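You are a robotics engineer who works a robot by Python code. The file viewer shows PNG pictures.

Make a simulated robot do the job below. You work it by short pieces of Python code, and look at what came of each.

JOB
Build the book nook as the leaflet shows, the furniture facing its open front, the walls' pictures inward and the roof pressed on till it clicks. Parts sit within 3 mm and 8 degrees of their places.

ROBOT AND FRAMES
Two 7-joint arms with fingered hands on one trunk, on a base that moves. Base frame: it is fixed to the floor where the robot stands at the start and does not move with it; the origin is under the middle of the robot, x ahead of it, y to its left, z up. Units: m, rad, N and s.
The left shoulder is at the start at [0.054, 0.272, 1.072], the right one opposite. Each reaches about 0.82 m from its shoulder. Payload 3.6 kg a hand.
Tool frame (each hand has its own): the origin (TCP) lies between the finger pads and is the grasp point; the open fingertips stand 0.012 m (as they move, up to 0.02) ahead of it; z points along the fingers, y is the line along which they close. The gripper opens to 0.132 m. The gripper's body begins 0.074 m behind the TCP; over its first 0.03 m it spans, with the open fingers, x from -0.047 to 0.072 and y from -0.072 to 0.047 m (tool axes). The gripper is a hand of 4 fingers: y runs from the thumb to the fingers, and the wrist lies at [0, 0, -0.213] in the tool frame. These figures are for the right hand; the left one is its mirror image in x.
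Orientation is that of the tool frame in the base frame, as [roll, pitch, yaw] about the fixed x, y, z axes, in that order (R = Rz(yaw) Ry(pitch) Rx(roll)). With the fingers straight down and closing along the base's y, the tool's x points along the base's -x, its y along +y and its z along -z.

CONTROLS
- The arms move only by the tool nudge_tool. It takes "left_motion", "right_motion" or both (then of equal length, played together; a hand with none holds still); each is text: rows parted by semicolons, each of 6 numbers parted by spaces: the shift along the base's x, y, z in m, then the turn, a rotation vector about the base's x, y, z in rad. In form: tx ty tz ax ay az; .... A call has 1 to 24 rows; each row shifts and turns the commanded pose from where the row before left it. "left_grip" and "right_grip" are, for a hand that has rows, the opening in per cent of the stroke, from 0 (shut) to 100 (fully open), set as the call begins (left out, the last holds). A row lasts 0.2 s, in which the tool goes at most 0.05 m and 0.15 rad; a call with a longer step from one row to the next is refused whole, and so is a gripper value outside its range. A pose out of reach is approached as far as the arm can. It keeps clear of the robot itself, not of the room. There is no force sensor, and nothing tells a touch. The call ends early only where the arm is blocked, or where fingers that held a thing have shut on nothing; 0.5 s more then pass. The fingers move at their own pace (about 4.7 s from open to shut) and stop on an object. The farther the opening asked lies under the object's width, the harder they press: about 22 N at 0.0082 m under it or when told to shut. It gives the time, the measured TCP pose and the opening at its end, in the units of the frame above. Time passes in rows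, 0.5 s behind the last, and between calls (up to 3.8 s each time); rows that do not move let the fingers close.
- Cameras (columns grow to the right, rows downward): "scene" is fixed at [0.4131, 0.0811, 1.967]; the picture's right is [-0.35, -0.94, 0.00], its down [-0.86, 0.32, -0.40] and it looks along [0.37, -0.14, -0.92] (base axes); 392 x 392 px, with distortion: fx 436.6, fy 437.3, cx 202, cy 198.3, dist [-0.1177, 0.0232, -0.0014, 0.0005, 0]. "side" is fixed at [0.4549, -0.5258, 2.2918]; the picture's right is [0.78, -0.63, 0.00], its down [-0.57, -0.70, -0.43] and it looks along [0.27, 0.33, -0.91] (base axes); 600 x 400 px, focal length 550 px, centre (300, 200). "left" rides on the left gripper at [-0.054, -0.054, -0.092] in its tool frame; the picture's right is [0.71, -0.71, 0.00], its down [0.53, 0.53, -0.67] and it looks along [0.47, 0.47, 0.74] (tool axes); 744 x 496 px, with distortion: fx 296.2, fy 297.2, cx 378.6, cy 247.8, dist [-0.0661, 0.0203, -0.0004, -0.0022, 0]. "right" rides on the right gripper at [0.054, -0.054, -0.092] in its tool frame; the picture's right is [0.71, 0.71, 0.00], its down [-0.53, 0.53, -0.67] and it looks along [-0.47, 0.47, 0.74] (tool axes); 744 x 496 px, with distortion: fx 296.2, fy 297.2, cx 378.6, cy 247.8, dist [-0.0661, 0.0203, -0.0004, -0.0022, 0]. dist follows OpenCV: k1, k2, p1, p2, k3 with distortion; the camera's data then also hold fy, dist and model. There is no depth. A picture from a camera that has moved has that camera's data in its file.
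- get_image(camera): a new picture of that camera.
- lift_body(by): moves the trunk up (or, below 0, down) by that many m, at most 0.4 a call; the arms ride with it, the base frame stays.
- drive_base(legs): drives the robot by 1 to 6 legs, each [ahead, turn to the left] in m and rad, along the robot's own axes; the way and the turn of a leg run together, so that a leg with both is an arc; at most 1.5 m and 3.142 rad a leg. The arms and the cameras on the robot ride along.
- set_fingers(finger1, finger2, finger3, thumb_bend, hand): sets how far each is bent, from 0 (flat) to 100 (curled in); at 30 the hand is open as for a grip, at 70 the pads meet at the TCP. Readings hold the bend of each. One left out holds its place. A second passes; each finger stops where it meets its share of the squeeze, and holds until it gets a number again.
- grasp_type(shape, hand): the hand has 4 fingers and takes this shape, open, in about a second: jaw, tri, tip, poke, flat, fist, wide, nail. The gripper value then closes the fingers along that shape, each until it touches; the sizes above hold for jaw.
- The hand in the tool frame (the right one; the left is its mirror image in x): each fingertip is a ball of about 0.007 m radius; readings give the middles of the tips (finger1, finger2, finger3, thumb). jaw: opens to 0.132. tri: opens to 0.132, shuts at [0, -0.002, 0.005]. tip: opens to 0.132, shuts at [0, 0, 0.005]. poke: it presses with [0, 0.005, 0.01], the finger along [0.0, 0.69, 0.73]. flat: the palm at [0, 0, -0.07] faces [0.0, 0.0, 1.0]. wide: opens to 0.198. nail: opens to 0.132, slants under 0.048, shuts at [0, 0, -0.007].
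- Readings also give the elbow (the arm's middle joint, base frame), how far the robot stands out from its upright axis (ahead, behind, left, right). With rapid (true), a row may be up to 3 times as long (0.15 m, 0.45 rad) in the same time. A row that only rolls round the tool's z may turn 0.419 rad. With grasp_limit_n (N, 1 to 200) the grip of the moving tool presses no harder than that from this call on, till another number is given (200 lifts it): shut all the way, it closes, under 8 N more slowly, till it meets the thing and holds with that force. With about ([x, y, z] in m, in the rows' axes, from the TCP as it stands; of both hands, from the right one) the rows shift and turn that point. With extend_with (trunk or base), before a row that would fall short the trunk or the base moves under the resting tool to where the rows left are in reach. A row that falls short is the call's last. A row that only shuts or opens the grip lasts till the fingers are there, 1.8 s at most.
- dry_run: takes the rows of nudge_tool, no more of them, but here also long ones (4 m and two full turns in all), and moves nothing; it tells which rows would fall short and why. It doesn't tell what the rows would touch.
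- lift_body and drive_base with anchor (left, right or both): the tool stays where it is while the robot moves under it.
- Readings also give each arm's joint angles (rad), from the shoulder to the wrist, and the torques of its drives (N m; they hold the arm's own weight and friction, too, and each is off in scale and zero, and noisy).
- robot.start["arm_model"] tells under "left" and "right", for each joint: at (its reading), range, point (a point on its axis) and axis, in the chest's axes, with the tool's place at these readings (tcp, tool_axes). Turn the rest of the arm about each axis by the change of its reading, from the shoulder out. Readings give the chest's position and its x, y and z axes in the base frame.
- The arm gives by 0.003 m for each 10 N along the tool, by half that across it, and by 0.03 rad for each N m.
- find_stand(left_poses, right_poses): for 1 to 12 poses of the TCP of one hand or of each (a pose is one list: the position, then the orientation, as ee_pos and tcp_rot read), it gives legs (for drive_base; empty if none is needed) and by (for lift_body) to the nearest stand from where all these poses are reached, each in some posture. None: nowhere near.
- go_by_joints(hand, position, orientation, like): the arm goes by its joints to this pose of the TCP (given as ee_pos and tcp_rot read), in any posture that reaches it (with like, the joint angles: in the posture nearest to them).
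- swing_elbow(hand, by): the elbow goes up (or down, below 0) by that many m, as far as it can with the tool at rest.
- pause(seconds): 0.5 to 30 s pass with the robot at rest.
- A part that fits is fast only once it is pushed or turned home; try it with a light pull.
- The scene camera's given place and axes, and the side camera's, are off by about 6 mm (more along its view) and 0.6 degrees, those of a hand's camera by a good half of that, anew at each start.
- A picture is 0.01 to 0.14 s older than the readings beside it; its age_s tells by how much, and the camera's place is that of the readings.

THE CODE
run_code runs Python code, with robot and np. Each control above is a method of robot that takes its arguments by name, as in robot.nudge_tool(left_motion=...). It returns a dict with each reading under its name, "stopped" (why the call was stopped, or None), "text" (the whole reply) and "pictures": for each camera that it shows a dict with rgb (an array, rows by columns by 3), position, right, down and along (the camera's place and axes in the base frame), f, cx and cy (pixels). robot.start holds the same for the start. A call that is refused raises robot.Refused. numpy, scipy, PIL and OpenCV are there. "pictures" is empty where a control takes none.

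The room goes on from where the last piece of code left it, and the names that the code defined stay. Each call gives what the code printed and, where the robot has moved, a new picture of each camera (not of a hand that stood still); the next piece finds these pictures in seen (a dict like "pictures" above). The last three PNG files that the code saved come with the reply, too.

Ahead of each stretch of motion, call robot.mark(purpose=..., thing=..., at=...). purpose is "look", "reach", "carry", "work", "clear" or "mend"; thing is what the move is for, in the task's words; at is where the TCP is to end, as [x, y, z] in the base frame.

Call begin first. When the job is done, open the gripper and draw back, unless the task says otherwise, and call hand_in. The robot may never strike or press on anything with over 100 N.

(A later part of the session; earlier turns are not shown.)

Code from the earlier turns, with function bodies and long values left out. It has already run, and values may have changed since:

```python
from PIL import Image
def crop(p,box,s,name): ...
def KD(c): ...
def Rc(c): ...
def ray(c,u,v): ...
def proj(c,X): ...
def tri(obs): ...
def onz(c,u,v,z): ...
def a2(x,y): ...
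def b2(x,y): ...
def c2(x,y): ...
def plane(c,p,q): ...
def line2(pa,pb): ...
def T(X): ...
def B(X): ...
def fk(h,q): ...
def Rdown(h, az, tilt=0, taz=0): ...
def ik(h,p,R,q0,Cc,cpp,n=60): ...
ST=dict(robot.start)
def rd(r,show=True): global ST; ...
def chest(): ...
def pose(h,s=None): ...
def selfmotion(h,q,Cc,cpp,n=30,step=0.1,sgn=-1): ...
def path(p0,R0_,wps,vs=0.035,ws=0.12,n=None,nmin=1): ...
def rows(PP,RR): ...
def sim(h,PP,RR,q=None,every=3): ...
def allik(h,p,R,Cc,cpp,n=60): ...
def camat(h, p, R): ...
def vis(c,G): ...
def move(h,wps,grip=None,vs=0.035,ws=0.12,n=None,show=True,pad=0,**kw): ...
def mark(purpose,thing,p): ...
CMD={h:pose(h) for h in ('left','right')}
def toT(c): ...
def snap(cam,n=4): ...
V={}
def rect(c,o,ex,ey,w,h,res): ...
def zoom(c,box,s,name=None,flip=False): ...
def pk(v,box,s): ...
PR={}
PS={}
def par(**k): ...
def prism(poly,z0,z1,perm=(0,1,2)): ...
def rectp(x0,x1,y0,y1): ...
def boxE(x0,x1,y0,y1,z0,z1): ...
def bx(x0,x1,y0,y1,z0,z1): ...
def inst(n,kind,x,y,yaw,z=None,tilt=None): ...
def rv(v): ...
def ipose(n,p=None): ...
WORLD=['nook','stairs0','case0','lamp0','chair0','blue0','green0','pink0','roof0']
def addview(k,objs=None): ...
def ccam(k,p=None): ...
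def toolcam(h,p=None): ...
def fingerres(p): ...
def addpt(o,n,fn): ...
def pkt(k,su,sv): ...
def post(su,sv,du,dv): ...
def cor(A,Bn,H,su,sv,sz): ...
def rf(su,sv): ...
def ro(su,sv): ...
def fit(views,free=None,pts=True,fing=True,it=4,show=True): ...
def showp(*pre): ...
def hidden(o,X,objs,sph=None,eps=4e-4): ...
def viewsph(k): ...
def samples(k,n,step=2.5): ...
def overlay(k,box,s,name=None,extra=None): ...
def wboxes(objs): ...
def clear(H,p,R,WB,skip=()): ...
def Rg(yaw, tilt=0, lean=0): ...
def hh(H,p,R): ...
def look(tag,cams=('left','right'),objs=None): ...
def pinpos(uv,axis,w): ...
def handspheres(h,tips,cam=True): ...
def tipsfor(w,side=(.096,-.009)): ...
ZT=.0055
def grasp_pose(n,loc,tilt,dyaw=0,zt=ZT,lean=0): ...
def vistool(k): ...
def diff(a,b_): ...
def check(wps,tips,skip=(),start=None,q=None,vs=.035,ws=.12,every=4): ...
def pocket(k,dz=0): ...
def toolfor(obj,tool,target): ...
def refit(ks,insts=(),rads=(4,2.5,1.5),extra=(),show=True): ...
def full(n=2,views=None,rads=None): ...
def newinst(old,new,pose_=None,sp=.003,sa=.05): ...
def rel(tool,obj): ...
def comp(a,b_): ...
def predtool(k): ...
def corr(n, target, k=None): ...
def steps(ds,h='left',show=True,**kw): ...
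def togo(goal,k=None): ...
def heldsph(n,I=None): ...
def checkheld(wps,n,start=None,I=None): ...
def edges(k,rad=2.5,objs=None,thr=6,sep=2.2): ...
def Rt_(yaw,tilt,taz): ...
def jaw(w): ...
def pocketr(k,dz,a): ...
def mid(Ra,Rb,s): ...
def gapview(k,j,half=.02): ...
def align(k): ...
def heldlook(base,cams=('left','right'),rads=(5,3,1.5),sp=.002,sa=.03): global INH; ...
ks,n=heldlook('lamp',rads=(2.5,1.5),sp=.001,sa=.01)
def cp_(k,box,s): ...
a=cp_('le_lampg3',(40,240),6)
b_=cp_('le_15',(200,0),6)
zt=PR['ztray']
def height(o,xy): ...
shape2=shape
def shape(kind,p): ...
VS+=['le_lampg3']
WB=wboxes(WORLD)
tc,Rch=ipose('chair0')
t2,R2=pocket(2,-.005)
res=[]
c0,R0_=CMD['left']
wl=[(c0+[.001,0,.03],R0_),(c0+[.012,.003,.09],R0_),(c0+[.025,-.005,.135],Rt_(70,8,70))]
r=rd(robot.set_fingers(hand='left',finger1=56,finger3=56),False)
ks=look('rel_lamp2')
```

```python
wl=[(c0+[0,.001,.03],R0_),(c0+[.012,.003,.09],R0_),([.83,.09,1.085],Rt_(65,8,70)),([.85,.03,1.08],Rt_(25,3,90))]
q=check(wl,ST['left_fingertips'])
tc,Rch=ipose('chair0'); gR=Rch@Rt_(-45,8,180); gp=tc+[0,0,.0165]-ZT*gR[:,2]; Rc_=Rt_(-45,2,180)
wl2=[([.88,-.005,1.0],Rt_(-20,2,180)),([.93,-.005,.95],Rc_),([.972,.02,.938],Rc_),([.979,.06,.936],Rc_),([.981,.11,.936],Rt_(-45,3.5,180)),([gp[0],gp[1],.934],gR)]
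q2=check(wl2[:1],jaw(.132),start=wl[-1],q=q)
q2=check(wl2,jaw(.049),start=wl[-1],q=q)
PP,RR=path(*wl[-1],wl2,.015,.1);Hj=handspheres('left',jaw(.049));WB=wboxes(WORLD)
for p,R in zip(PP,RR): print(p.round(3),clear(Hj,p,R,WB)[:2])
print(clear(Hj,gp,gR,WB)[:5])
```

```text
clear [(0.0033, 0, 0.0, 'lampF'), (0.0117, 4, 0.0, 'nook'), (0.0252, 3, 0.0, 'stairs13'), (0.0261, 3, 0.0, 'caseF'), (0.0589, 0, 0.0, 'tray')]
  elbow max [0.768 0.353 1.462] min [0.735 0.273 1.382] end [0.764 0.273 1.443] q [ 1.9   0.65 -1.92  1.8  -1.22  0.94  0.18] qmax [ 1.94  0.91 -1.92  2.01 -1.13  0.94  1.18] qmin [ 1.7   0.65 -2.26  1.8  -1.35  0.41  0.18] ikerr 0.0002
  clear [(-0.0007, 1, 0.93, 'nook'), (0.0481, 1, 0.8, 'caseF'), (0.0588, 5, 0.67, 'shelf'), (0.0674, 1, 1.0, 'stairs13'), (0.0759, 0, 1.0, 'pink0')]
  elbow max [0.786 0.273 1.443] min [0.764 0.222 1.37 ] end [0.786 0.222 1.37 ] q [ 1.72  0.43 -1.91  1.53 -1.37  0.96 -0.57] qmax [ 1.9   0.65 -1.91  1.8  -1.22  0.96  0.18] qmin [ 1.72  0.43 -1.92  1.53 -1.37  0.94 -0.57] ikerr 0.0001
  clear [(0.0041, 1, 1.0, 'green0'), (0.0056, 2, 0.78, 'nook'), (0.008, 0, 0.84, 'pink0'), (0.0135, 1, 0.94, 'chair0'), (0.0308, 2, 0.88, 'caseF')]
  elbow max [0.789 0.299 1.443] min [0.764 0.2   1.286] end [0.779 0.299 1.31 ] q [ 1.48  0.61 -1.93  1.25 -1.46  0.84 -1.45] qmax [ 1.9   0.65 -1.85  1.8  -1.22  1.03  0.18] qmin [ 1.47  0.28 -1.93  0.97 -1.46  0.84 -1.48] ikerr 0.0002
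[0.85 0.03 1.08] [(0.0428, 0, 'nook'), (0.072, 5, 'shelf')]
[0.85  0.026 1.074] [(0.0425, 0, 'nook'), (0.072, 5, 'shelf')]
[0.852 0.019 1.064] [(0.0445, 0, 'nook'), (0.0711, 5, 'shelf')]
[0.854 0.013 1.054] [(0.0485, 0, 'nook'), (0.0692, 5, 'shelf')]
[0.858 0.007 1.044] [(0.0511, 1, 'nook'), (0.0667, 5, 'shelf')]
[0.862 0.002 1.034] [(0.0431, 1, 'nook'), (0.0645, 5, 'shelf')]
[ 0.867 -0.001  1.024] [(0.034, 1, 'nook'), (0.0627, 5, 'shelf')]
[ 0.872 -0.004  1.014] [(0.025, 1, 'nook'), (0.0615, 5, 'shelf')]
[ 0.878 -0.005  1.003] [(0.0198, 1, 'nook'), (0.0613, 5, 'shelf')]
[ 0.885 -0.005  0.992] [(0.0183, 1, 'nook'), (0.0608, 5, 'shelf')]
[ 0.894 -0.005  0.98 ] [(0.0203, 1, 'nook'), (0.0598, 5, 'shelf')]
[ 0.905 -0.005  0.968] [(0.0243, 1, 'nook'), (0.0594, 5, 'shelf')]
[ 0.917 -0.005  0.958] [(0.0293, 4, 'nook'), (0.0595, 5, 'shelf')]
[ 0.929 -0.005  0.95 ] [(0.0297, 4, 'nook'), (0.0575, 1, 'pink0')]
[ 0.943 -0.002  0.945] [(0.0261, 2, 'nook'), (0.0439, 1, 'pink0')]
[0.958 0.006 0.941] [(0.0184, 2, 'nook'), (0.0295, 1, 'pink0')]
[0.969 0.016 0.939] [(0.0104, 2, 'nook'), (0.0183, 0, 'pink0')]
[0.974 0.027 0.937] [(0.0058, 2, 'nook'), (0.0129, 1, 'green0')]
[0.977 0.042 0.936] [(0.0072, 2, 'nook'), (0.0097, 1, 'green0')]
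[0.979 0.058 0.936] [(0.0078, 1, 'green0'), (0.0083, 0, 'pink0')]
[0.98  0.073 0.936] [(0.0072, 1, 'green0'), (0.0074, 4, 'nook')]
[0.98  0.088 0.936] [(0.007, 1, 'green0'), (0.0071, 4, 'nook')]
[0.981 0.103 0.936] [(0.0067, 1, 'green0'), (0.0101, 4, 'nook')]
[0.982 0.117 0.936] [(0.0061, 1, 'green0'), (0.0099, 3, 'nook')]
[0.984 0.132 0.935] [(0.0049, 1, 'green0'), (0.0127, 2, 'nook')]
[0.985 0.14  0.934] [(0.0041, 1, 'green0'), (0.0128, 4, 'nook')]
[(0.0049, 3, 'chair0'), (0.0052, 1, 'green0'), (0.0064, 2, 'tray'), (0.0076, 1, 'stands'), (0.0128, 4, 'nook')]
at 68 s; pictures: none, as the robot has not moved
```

```python
wl2=[([.875,-.025,1.01],Rt_(-25,2,180)),([.92,-.02,.955],Rc_),([.962,.004,.939],Rc_)]
q2=check(wl2[:2],jaw(.132),start=wl[-1],q=q)
r=move('left',wl,vs=.03)
mark('reach','armchair',gp)
r=rd(robot.grasp_type(shape='jaw',hand='left'),False); print(r['time'],ST['left_bend'])
r=move('left',wl2,grip=37,n=14); print(ST['left_fingertips'])
ks=look('ch1'); align(ks[0]); refit(ks,['chair0','lampF']); print(diff(ipose('lampF'),pocketr(3,0,90)))
```

```text
clear [(0.0208, 1, 0.64, 'nook'), (0.052, 2, 1.0, 'stairs13'), (0.0534, 1, 1.0, 'pink0'), (0.0572, 5, 0.86, 'shelf'), (0.059, -1, 0.68, 'righthand')]
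  elbow max [0.788 0.273 1.443] min [0.764 0.196 1.315] end [0.787 0.196 1.315] q [ 1.58  0.3  -1.87  1.22 -1.37  1.   -1.18] qmax [ 1.9   0.65 -1.87  1.8  -1.22  1.    0.18] qmin [ 1.58  0.3  -1.92  1.22 -1.37  0.94 -1.18] ikerr 0.0002
t 71.3 stopped None
  left [0.8475 0.0286 1.0809] y [-0.42   0.906 -0.052] z [ 0.001 -0.056 -0.998] w 0.0232 [56.0, 53.0, 56.0, 59.0] el [0.76  0.275 1.446] q [1.901, 0.658, -1.916, 1.81, -1.227, 0.942, 0.185]
  right [ 0.805 -0.199  1.101] y [-0.692  0.634  0.345] z [ 0.253  0.661 -0.706] w 0.1321 [30.0, 30.0, 30.0, 30.0] el [ 0.58  -0.46   1.052] q [0.307, 0.428, -0.126, 2.314, -2.046, 1.702, 1.758]
  err mm [-2.5 -1.4  0.9] deg [-0.24 -0.05 -0.18]
72.2 [30.0, 31.0, 30.0, 32.0]
t 75.4 stopped None
  left [0.9619 0.0023 0.9385] y [0.705 0.709 0.025] z [ 0.032  0.003 -0.999] w 0.0474 [55.0, 55.0, 55.0, 56.0] el [0.784 0.194 1.289] q [1.501, 0.267, -1.843, 0.993, -1.337, 1.038, -1.382]
  right [ 0.8051 -0.1992  1.1009] y [-0.692  0.634  0.345] z [ 0.253  0.661 -0.706] w 0.1321 [30.0, 30.0, 30.0, 30.0] el [ 0.58  -0.46   1.052] q [0.307, 0.428, -0.126, 2.314, -2.046, 1.702, 1.758]
  err mm [-0.1 -1.7 -0.5] deg [0.19 0.19 0.12]
[[-0.0304, 0.0003, 0.005], [0.0002, 0.0308, 0.0051], [0.0314, -0.0001, 0.0051], [0.0001, -0.0312, 0.0061]]
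{'le_ch1': (208, 0.12), 'ri_ch1': (410, 0.16)}
le_ch1 t0=-0.5(0.3) r0=0.0(0.0) t1=0.6(0.1) r1=0.1(0.1) t2=-0.4(0.2) r2=0.0(0.0)
ri_ch1 t0=0.0(0.4) r0=-0.0(0.0) t1=0.2(0.3) r1=0.0(0.1) t2=-0.2(0.4) r2=-0.0(0.0)
chair0 x=986.3(0.4) y=139.5(0.7) w=-2.0(1.8)
lampF x=786.0(1.3) y=106.5(1.2) z=878.2(0.4) w=91.2(2.8) a=0.3(0.6) b=0.6(0.7)
vis-cmd (array([-1.2, -1.9, -1. ]), array([0.14, 0.22, 0.08])) vis-read (array([-1.1, -0.3, -0.5]), array([-0.05,  0.03, -0.04]))
(array([-1. ,  0.7, -4.8]), array([0.32, 0.56, 0.73]))
at 75 s; pictures: scene, left, side
```

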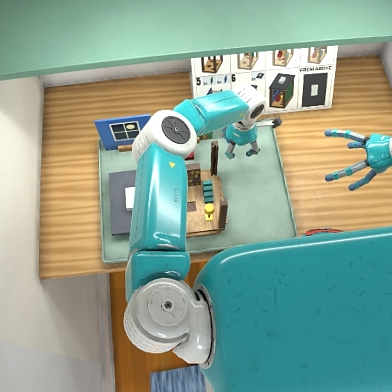

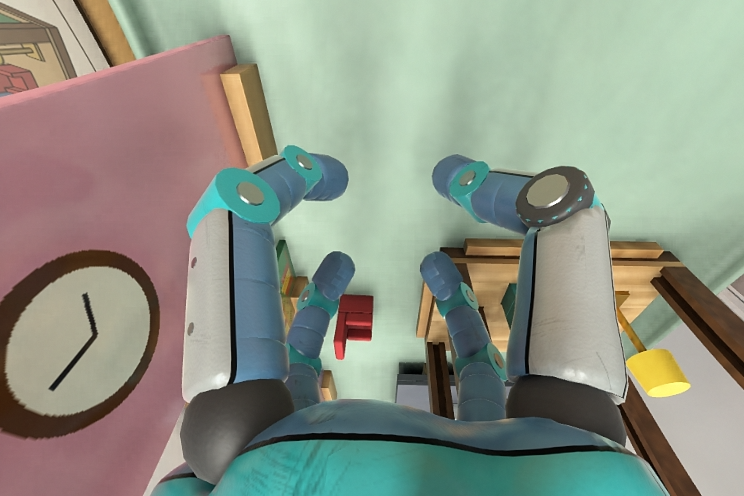

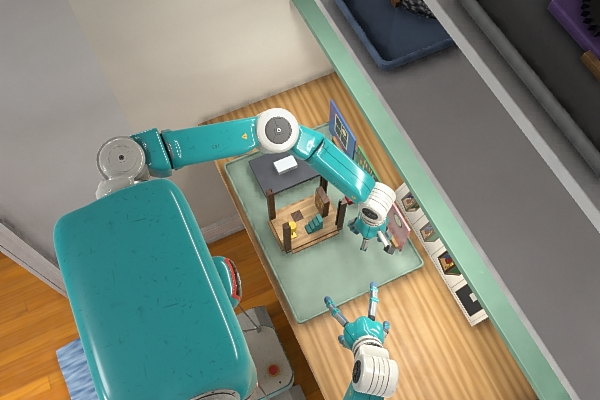

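```python
PR['chair0_w']=np.radians(-1.0); PR['chair0_x']=.9858;PR['chair0_y']=.1401
tc,Rch=ipose('chair0'); gR=Rch@Rt_(-45,8,180); gp=tc+[0,0,.0165]-ZT*gR[:,2]
bias=np.array([.001,.001,0.0005])
wl3=[([.976,.025,.937],Rc_),([.979,.06,.936],Rc_),([.981,.11,.936],Rt_(-45,4,180)),([gp[0],gp[1],.932],gR),(gp+[0,0,.004],gR)]
q=check(wl3,ST['left_fingertips'])
r=move('left',[(p+bias,R) for p,R in wl3],vs=.016); print(ST['left_joint torques'])
ks=look('ch2'); align(ks[0]); refit(ks,['chair0']); tc,Rch=ipose('chair0'); gR=Rch@Rt_(-45,8,180); gp=tc+[0,0,.0165]-ZT*gR[:,2]; print('vis-goal',diff(vistool(ks[0]),(gp,gR)))
overlay(ks[0],(240,100,540,340),4,'a.png');
```

```text
clear [(0.0043, 0, 0.92, 'chair0'), (0.0047, 1, 0.75, 'green0'), (0.0065, 4, 0.5, 'nook'), (0.008, 0, 0.42, 'pink0'), (0.0093, 1, 1.0, 'stands')]
  elbow max [0.786 0.3   1.307] min [0.778 0.195 1.278] end [0.778 0.289 1.278] q [ 1.39  0.54 -1.93  1.15 -1.49  0.81 -1.46] qmax [ 1.5   0.61 -1.84  1.25 -1.33  1.04 -1.38] qmin [ 1.39  0.27 -1.93  0.95 -1.49  0.81 -1.48] ikerr 0.0001
t 78.4 stopped None
  left [0.9848 0.1409 0.8951] y [0.713 0.695 0.093] z [ 0.136 -0.007 -0.991] w 0.0474 [55.0, 55.0, 55.0, 56.0] el [0.78  0.288 1.284] q [1.401, 0.55, -1.937, 1.157, -1.47, 0.806, -1.47]
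  right [ 0.8051 -0.199   1.1011] y [-0.692  0.634  0.345] z [ 0.253  0.661 -0.706] w 0.1321 [30.0, 30.0, 30.0, 30.0] el [ 0.584 -0.457  1.046] q [0.309, 0.428, -0.126, 2.314, -2.044, 1.702, 1.759]
  err mm [-1.2 -0.2  1.3] deg [-0.23  0.21 -0.02]
[15.38, 2.73, 4.76, -1.75, 0.04, -0.09, 0.09]
{'le_ch2': (263, 0.25), 'ri_ch2': (474, 0.16)}
le_ch2 t0=-1.1(0.1) r0=0.1(0.1) t1=0.1(0.1) r1=-0.0(0.1) t2=1.4(0.1) r2=-0.1(0.0)
ri_ch2 t0=-0.1(0.4) r0=-0.0(0.0) t1=0.2(0.3) r1=0.0(0.0) t2=-0.1(0.4) r2=-0.0(0.1)
chair0 x=986.0(0.1) y=139.6(0.2) w=-2.2(0.4)
vis-cmd (array([-2.1, -1.5,  0.3]), array([-0.09,  0.2 , -0.1 ])) vis-read (array([-0.9, -1.4, -1. ]), array([ 0.14, -0.01, -0.08]))
vis-goal (array([-1.3, -0.1,  4.8]), array([-0.09,  0.2 ,  1.12]))
at 78 s; pictures: scene, left, side, a.png
```

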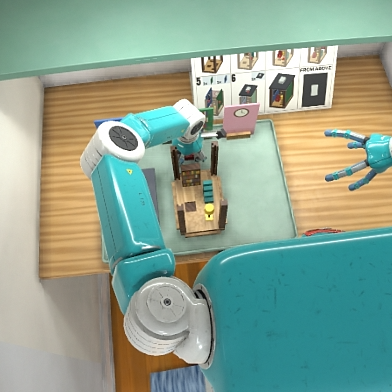

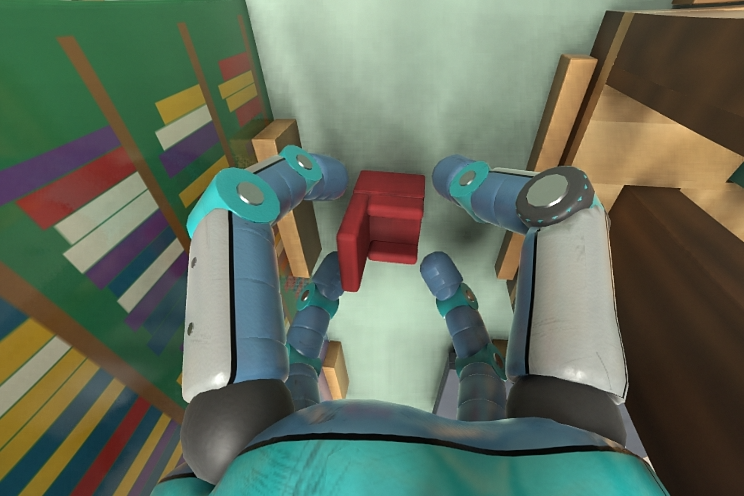

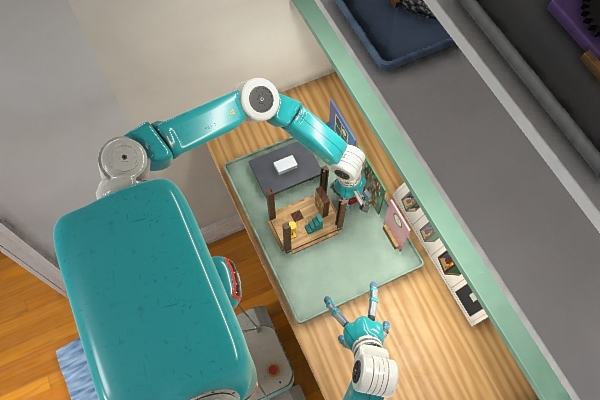

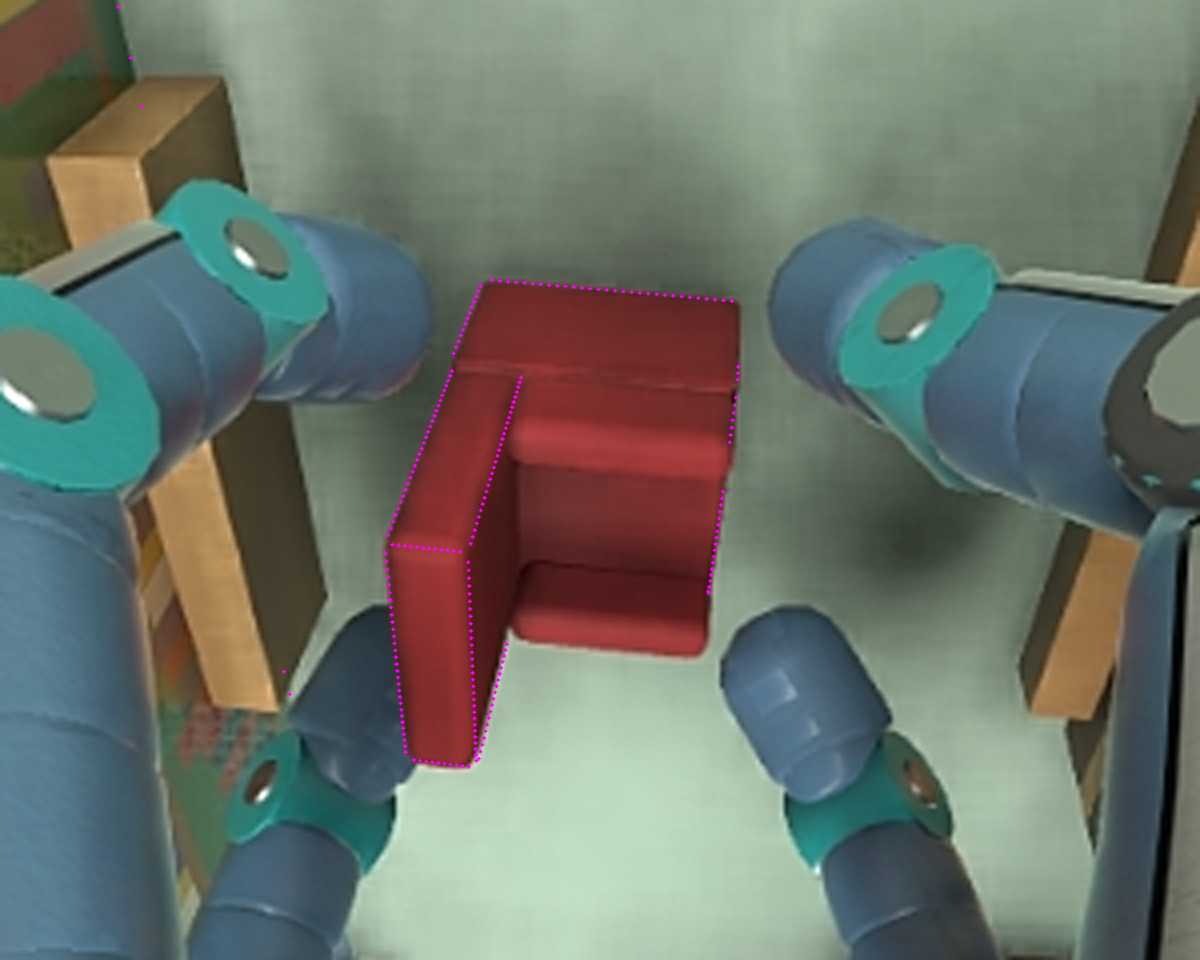

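```python
r=steps([[.0008,0,-.0026],[.0004,0,-.0024]])
r=steps([[0,0,0]],left_grip=24,grasp_limit_n=9); print(ST['left_fingertips'])
INH=rel((gp,CMD['left'][1]),ipose('chair0'))
ks,n=heldlook('chair')
overlay(ks[0],(240,100,540,340),4,'a.png');
```

```text
t 79.1 None [0.9857 0.1402 0.8895] err (array([-1.5, -0.9,  0.7]), array([-0.2 ,  0.09, -0.07])) w 0.0474 [55.0, 55.0, 55.0, 56.0] tq [15.28, 2.48, 4.49, -1.79, 0.03, -0.13, 0.11]
t 80.4 None [0.9856 0.1402 0.8894] err (array([-1.6, -0.9,  0.6]), array([-0.2 ,  0.09, -0.07])) w 0.0348 [64.0, 64.0, 64.0, 60.0] tq [15.5, 2.99, 4.66, -1.67, 0.09, -0.04, 0.13]
[[-0.0172, 0.0, 0.0022], [-0.0003, 0.0194, 0.0016], [0.0185, 0.0008, 0.003], [-0.0001, -0.0196, 0.003]]
{'le_38': (161, 0.38), 'ri_38': (466, 0.17)}
le_38 t0=-2.2(0.1) r0=0.1(0.1) t1=0.2(0.1) r1=-0.1(0.1) t2=-0.9(0.1) r2=-0.1(0.0)
ri_38 t0=-0.1(0.4) r0=-0.0(0.0) t1=0.2(0.3) r1=0.0(0.0) t2=-0.1(0.4) r2=-0.0(0.1)
chair38 x=985.4(0.6) y=138.6(0.4) z=869.2(0.5) w=-2.7(0.6) a=-0.5(0.7) b=1.5(0.8)
vis-cmd (array([-1.8, -1.7,  0.8]), array([-0.14,  0.13, -0.05])) vis-read (array([-0.2, -0.7,  0.3]), array([0.06, 0.04, 0.02]))
in-hand change (array([-0.2, -0.9, -1.5]), array([1.21, 0.65, 0.36]))
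at 80 s; pictures: scene, left, side, a.png
```

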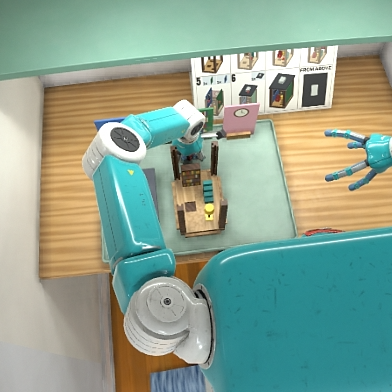

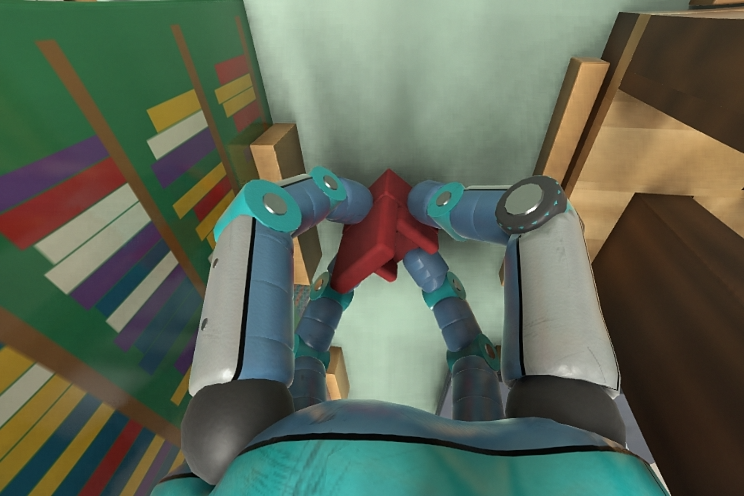

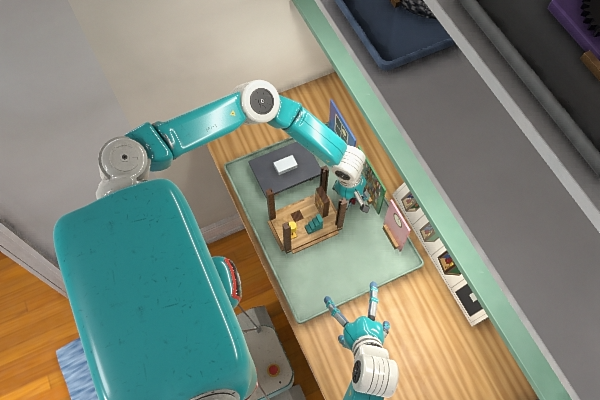

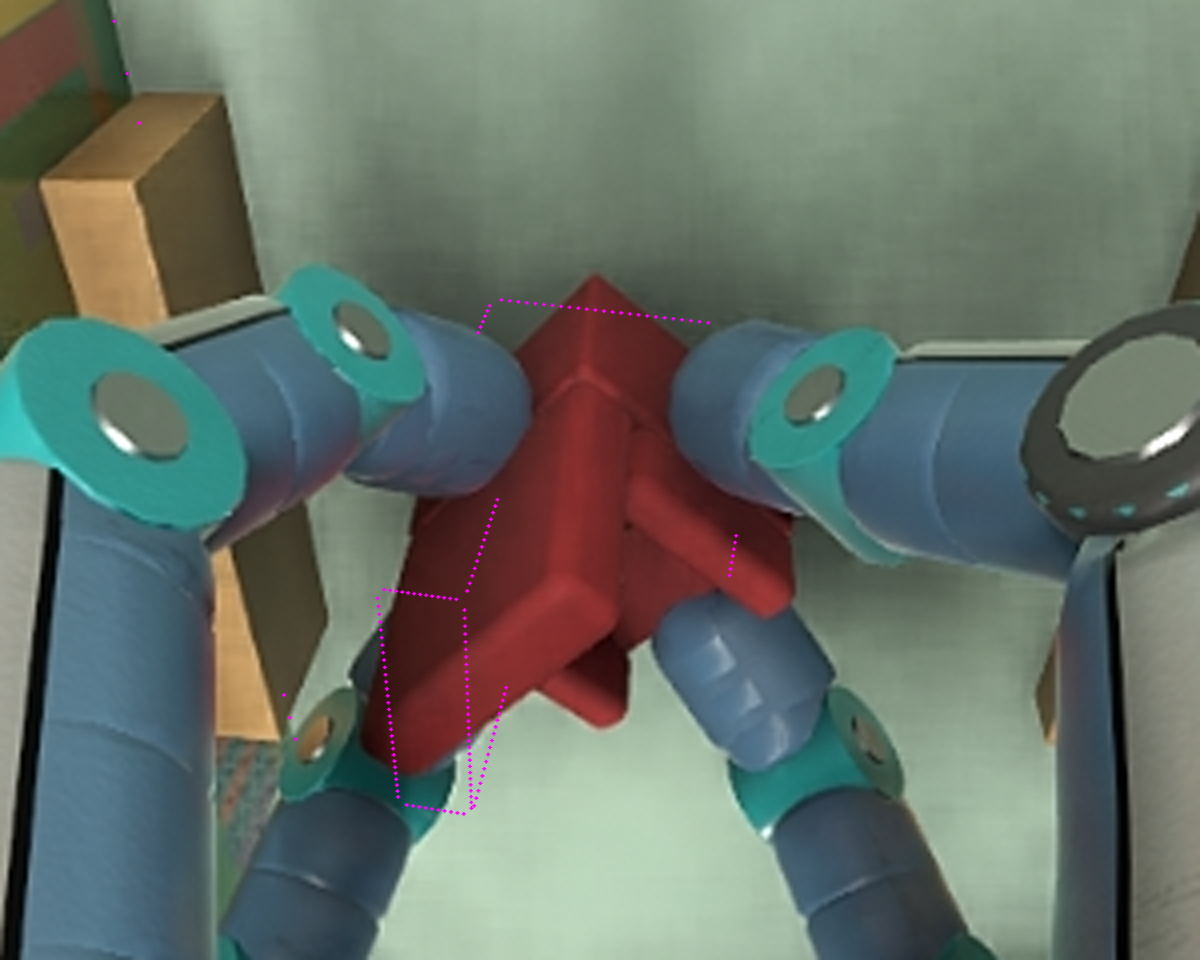

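```python
newinst(n,n,(tc,rv([0,0,np.radians(-46)])),sp=.005,sa=.15)
a=pk(ks[0],(240,100),4)
addpt(a(595,272),n,cor('cD','cW','cs',1,-1,0));addpt(a(586,372),n,cor('cD','cW','cs',1,-1,1));addpt(a(570,578),n,cor('cD','cW','cH',.95,-.95,1));addpt(a(360,740),n,cor('cD','cW','cH',.95,.95,1));addpt(a(412,532),n,cor('cD','cW','cs',1,1,1))
addpt(a(797,598),n,cor('cD','cW','ch',-.95,-.95,1));addpt(a(609,730),n,cor('cD','cW','ch',-.95,.95,1))
fit(ks,free=[m for m in PR if m.startswith(n+'_')],fing=False,it=6); PTS=[]
refit(ks,[n],rads=(3,2,1.5))
INH=rel(vistool(ks[0]),ipose(n)); pp,pR=toolfor(ipose(n),vistool(ks[0]),pocket(2,-.005)); print(pp,pR)
tcam=toolcam('left');tc_=tc;tc=tcam
print('joints f1',pinpos(a(362,329)[1:],1,.0067),pinpos(a(141,414)[1:],1,.008),'th',pinpos(a(815,396)[1:],0,.0067),pinpos(a(1130,396)[1:],0,.0095)); tc=tc_
Hn=handspheres('left',ST['left_fingertips']); WB=wboxes(WORLD)
for j in range(7): print(j,clear(Hn[Hn[:,4]==j],pp,pR,WB,(n,))[:2])
print('tips in chair',(np.array(ST['left_fingertips'])-INH[0])@INH[1])
overlay(ks[0],(240,100,540,340),4,'a.png');
```

```text
{'le_38': (175, 0.46), 'ri_38': (466, 0.18)}
{'le_38': (263, 0.31), 'ri_38': (475, 0.18)}
le_38 t0=-2.2(0.1) r0=0.1(0.1) t1=0.2(0.1) r1=-0.1(0.1) t2=-0.9(0.1) r2=-0.1(0.0)
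ri_38 t0=-0.0(0.4) r0=-0.0(0.0) t1=0.2(0.3) r1=0.0(0.0) t2=-0.1(0.4) r2=-0.0(0.1)
chair38 x=986.2(0.1) y=139.5(0.2) z=869.5(0.3) w=-40.2(0.2) a=-1.7(0.3) b=-2.0(0.2)
vis-cmd (array([-1.8, -1.6,  0.8]), array([-0.12,  0.11, -0.05])) vis-read (array([-0.2, -0.7,  0.2]), array([0.07, 0.02, 0.02]))
[0.8229 0.1514 0.8982] [[-0.9937  0.0944  0.061 ]
 [ 0.0994  0.9914  0.0854]
 [-0.0524  0.0909 -0.9945]]
joints f1 [ 0.0333 -0.0078] [ 0.0457 -0.0341] th [ 0.029  -0.0123] [ 0.0474 -0.0356]
0 [(0.0068, 0, 'nook'), (0.0093, 0, 'caseF')]
1 [(0.0083, 1, 'nook'), (0.024, 1, 'tray')]
2 [(0.0042, 2, 'nook'), (0.0198, 2, 'tray')]
3 [(0.0033, 3, 'nook'), (0.0076, 3, 'stairs13')]
4 [(0.0121, 4, 'nook'), (0.0123, 4, 'lampF')]
5 [(0.0302, 5, 'nook'), (0.094, 5, 'caseF')]
6 [(0.0191, 6, 'nook'), (0.028, 6, 'caseF')]
tips in chair [[ 0.0175 -0.0022  0.0188]
 [ 0.0027  0.0188  0.0203]
 [-0.0178  0.0025  0.0162]
 [-0.0014 -0.0197  0.0153]]
at 80 s; pictures: a.png
```

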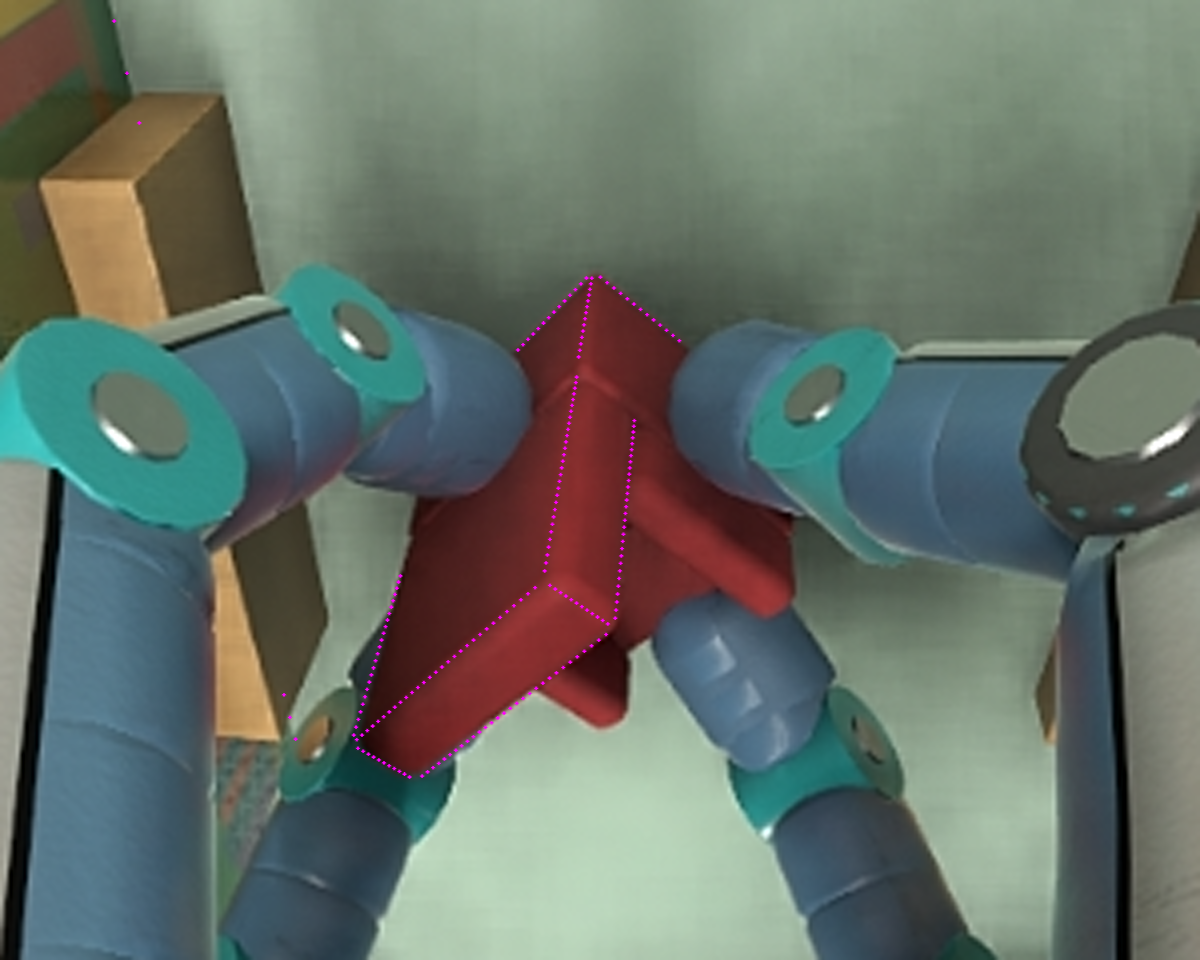

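```python
pp,pR=toolfor(ipose(n),vistool(ks[0]),pocket(2,0)); c0,R0_=CMD['left']; Rc3=Rt_(-46,3,180)
wl=[(c0+[-.002,-.005,.015],R0_),([.981,.08,.92],Rc3),([.972,.02,.935],Rc3),([.92,-.008,.975],Rt_(-38,4,200)),([.85,.02,1.03],Rt_(-20,5,220)),([.828,.10,1.05],pR),(pp+[0,-.002,.115],pR),(pp+[.001,.0015,.005],pR)]
q=check(wl,ST['left_fingertips'],skip=(n,)); c=checkheld(wl,n)
```

```text
clear [(0.007, 4, 0.12, 'nook'), (0.0075, 1, 0.0, 'green0'), (0.0083, 0, 1.0, 'caseF'), (0.0095, 3, 0.0, 'tray'), (0.0106, 3, 1.0, 'lampF')]
  elbow max [0.788 0.335 1.442] min [0.75  0.2   1.274] end [0.775 0.313 1.345] q [ 1.59  0.67 -2.18  1.86 -1.83  0.78 -0.07] qmax [ 1.88  0.83 -1.86  2.05 -1.34  1.01 -0.07] qmin [ 1.39  0.29 -2.18  0.98 -1.83  0.78 -1.5 ] ikerr 0.0002
  held [(16, 'stands'), (18, 'stands'), (20, 'stands'), (25, 'stands'), (31, 'green0'), (33, 'green0'), (36, 'pink0'), (39, 'pink0'), (48, 'pink0'), (55, 'nook'), (57, 'nook'), (58, 'nook'), (58, 'nook'), (60, 'nook'), (58, 'nook'), (57, 'nook'), (55, 'nook'), (54, 'nook'), (53, 'nook'), (48, 'nook'), (47, 'nook'), (52, 'nook'), (44, 'nook'), (42, 'nook'), (38, 'lampF'), (30, 'lampF'), (29, 'lampF'), (29, 'stairs13'), (11, 'nook')]
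at 80 s; pictures: none, as the robot has not moved
```

```python
mark('carry','armchair',pp-[0,0,.005])
r=move('left',wl,vs=.024); print(ST['left_fingertips'])
I0=INH
ks,n=heldlook('chair'); print('obj-pocket',diff(ipose(n),pocket(2)),diff(comp(vistool(ks[0]),I0),pocket(2)))
overlay(ks[0],(240,80,540,340),4,'b.png');overlay(ks[1],(360,70,510,220),7,'c.png');gapview(ks[0],2,.025)
```

```text
t 86.4 stopped None
  left [0.8203 0.1537 0.9084] y [0.095 0.991 0.089] z [ 0.056  0.084 -0.995] w 0.0308 [61.0, 60.0, 60.0, 61.0] el [0.775 0.319 1.343] q [1.576, 0.691, -2.161, 1.878, -1.84, 0.794, -0.072]
  right [ 0.8049 -0.1991  1.101 ] y [-0.692  0.634  0.345] z [ 0.253  0.661 -0.706] w 0.1321 [30.0, 30.0, 30.0, 30.0] el [ 0.58  -0.456  1.049] q [0.307, 0.428, -0.126, 2.314, -2.046, 1.702, 1.758]
  err mm [-3.6  0.8  0.2] deg [-0.06  0.26  0.  ]
[[-0.0225, 0.0003, 0.0051], [-0.0002, 0.0219, 0.0056], [0.0228, 0.0009, 0.0054], [-0.0003, -0.0218, 0.0054]]
{'le_39': (648, 0.28), 'ri_39': (400, 0.16)}
le_39 t0=-0.5(0.0) r0=-0.0(0.0) t1=-0.7(0.0) r1=0.1(0.0) t2=-0.1(0.0) r2=-0.1(0.0)
ri_39 t0=-0.0(0.4) r0=-0.0(0.0) t1=0.1(0.3) r1=0.0(0.0) t2=-0.2(0.4) r2=-0.0(0.0)
chair39 x=822.2(0.3) y=152.9(0.8) z=887.2(0.5) w=-0.2(0.5) a=0.5(0.9) b=-1.5(0.3)
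vis-cmd (array([-3. , -0.4, -0. ]), array([-0.09,  0.33, -0.03])) vis-read (array([ 0.6, -1.2, -0.3]), array([-0.03,  0.07, -0.04]))
in-hand change (array([-1.6,  0. ,  0.9]), array([-0.75, -1.81,  0.42]))
obj-pocket (array([-0.4,  1. ,  4.1]), array([ 0.5 , -1.5 , -0.57])) (array([-2.1,  1. ,  5. ]), array([-0.09,  0.33, -0.03]))
at 86 s; pictures: scene, left, side, b.png, c.png, a.png
```

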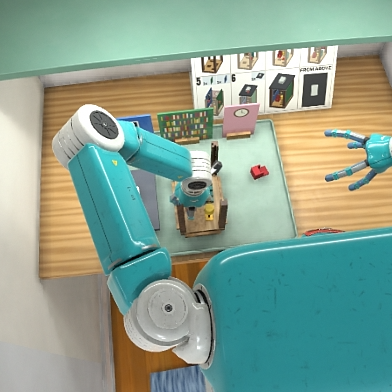

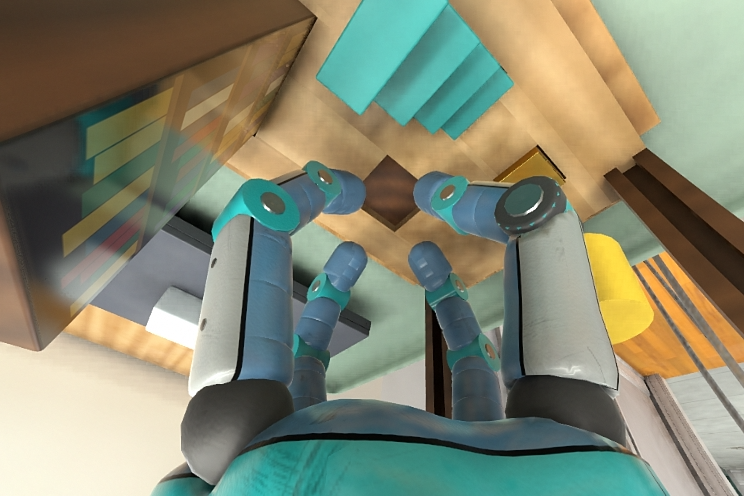

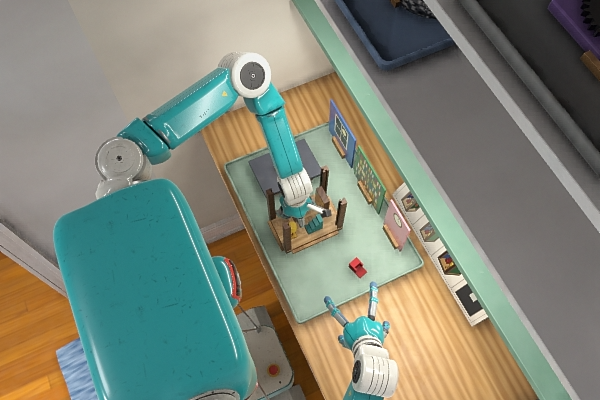

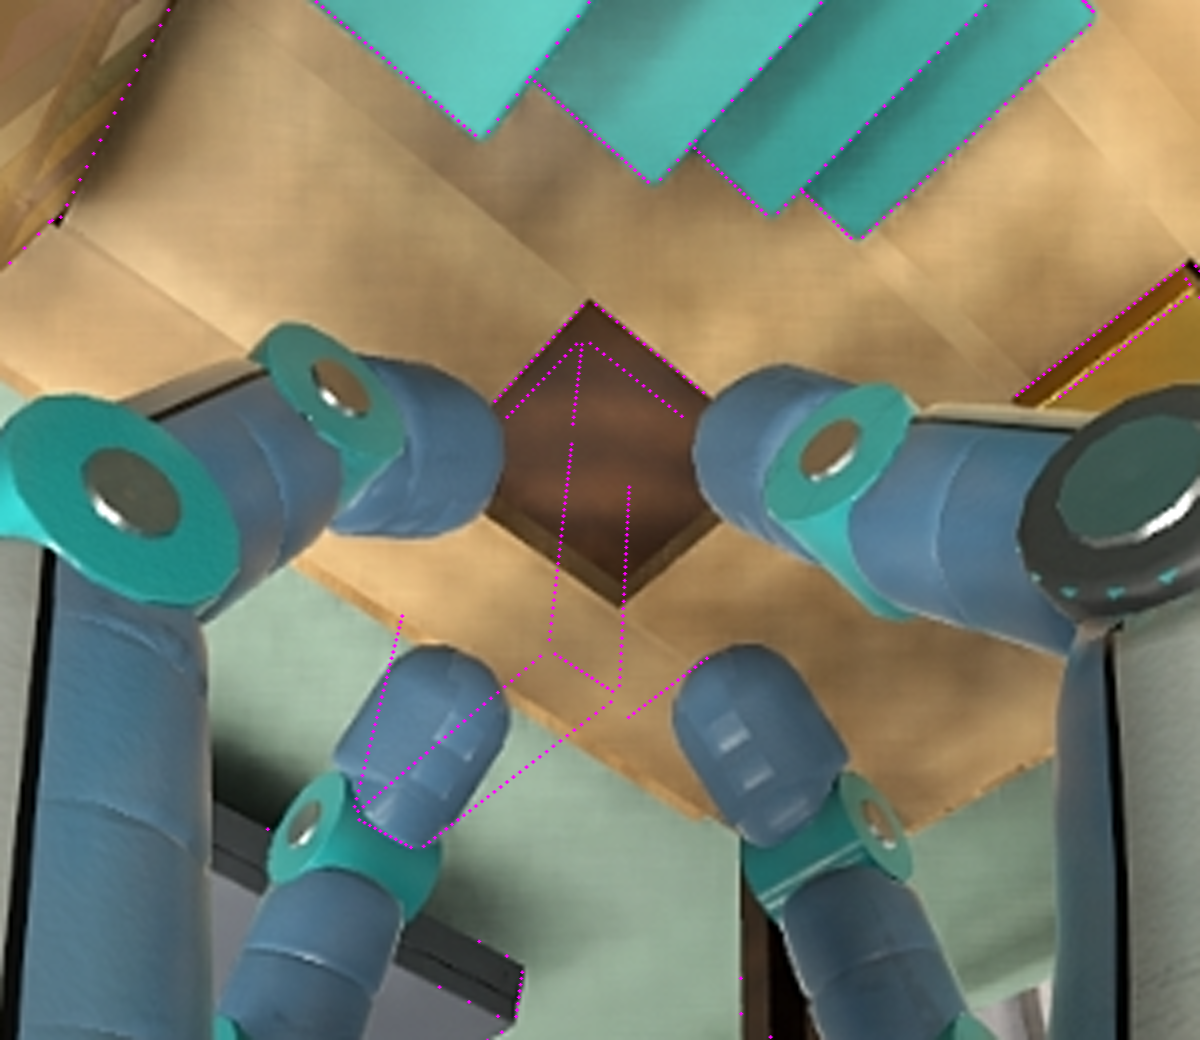

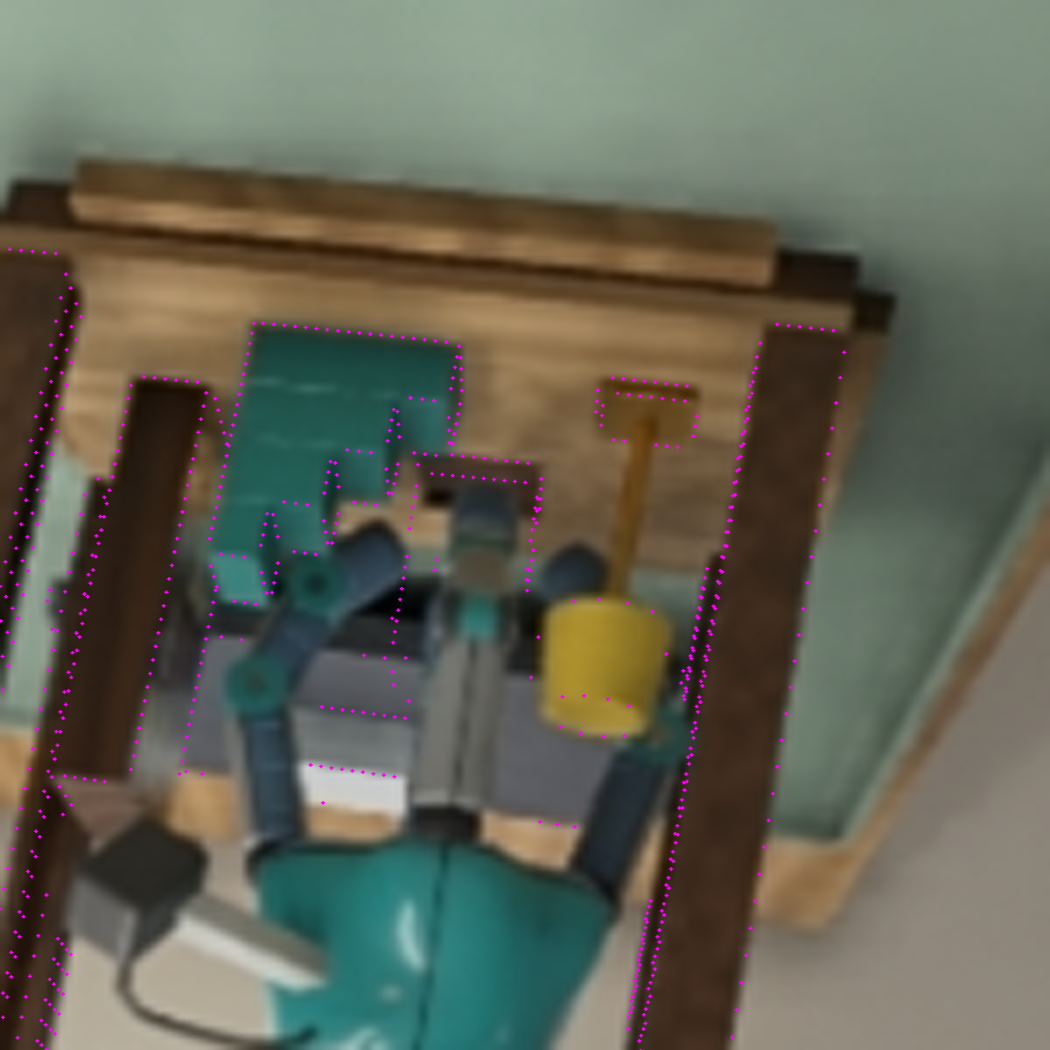

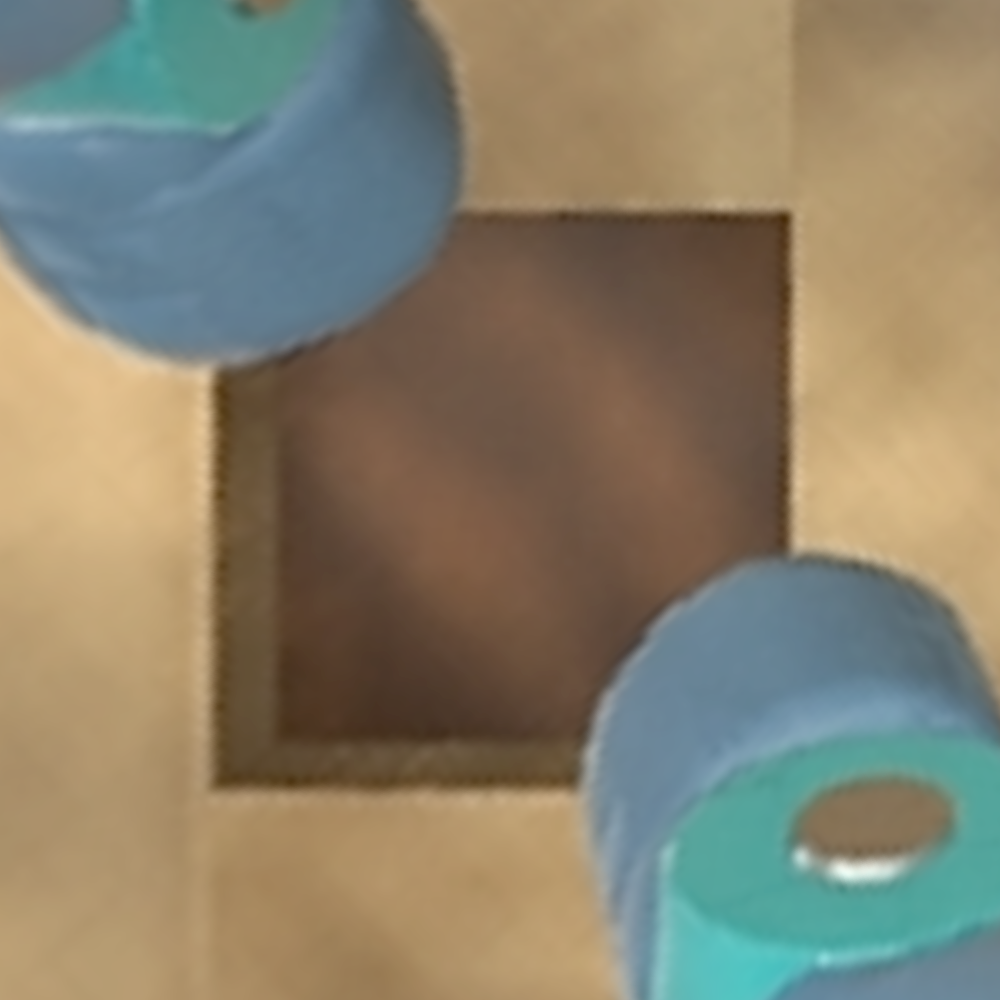

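```python
V['si_d']=snap('side');V['sc_d']=snap('scene')
for k in ('si_d','sc_d'): V[k]['st']=dict(ST); addview(k)
zoom(V[ks[1]],(280,0,440,110),8,'a.png')
Image.fromarray(np.hstack([zoom(V['si_d'],(335,245,385,295),14),zoom(V['sc_d'],(236,147,286,197),14)])).save('b.png')
```

```text
at 86 s; pictures: a.png, b.png
```

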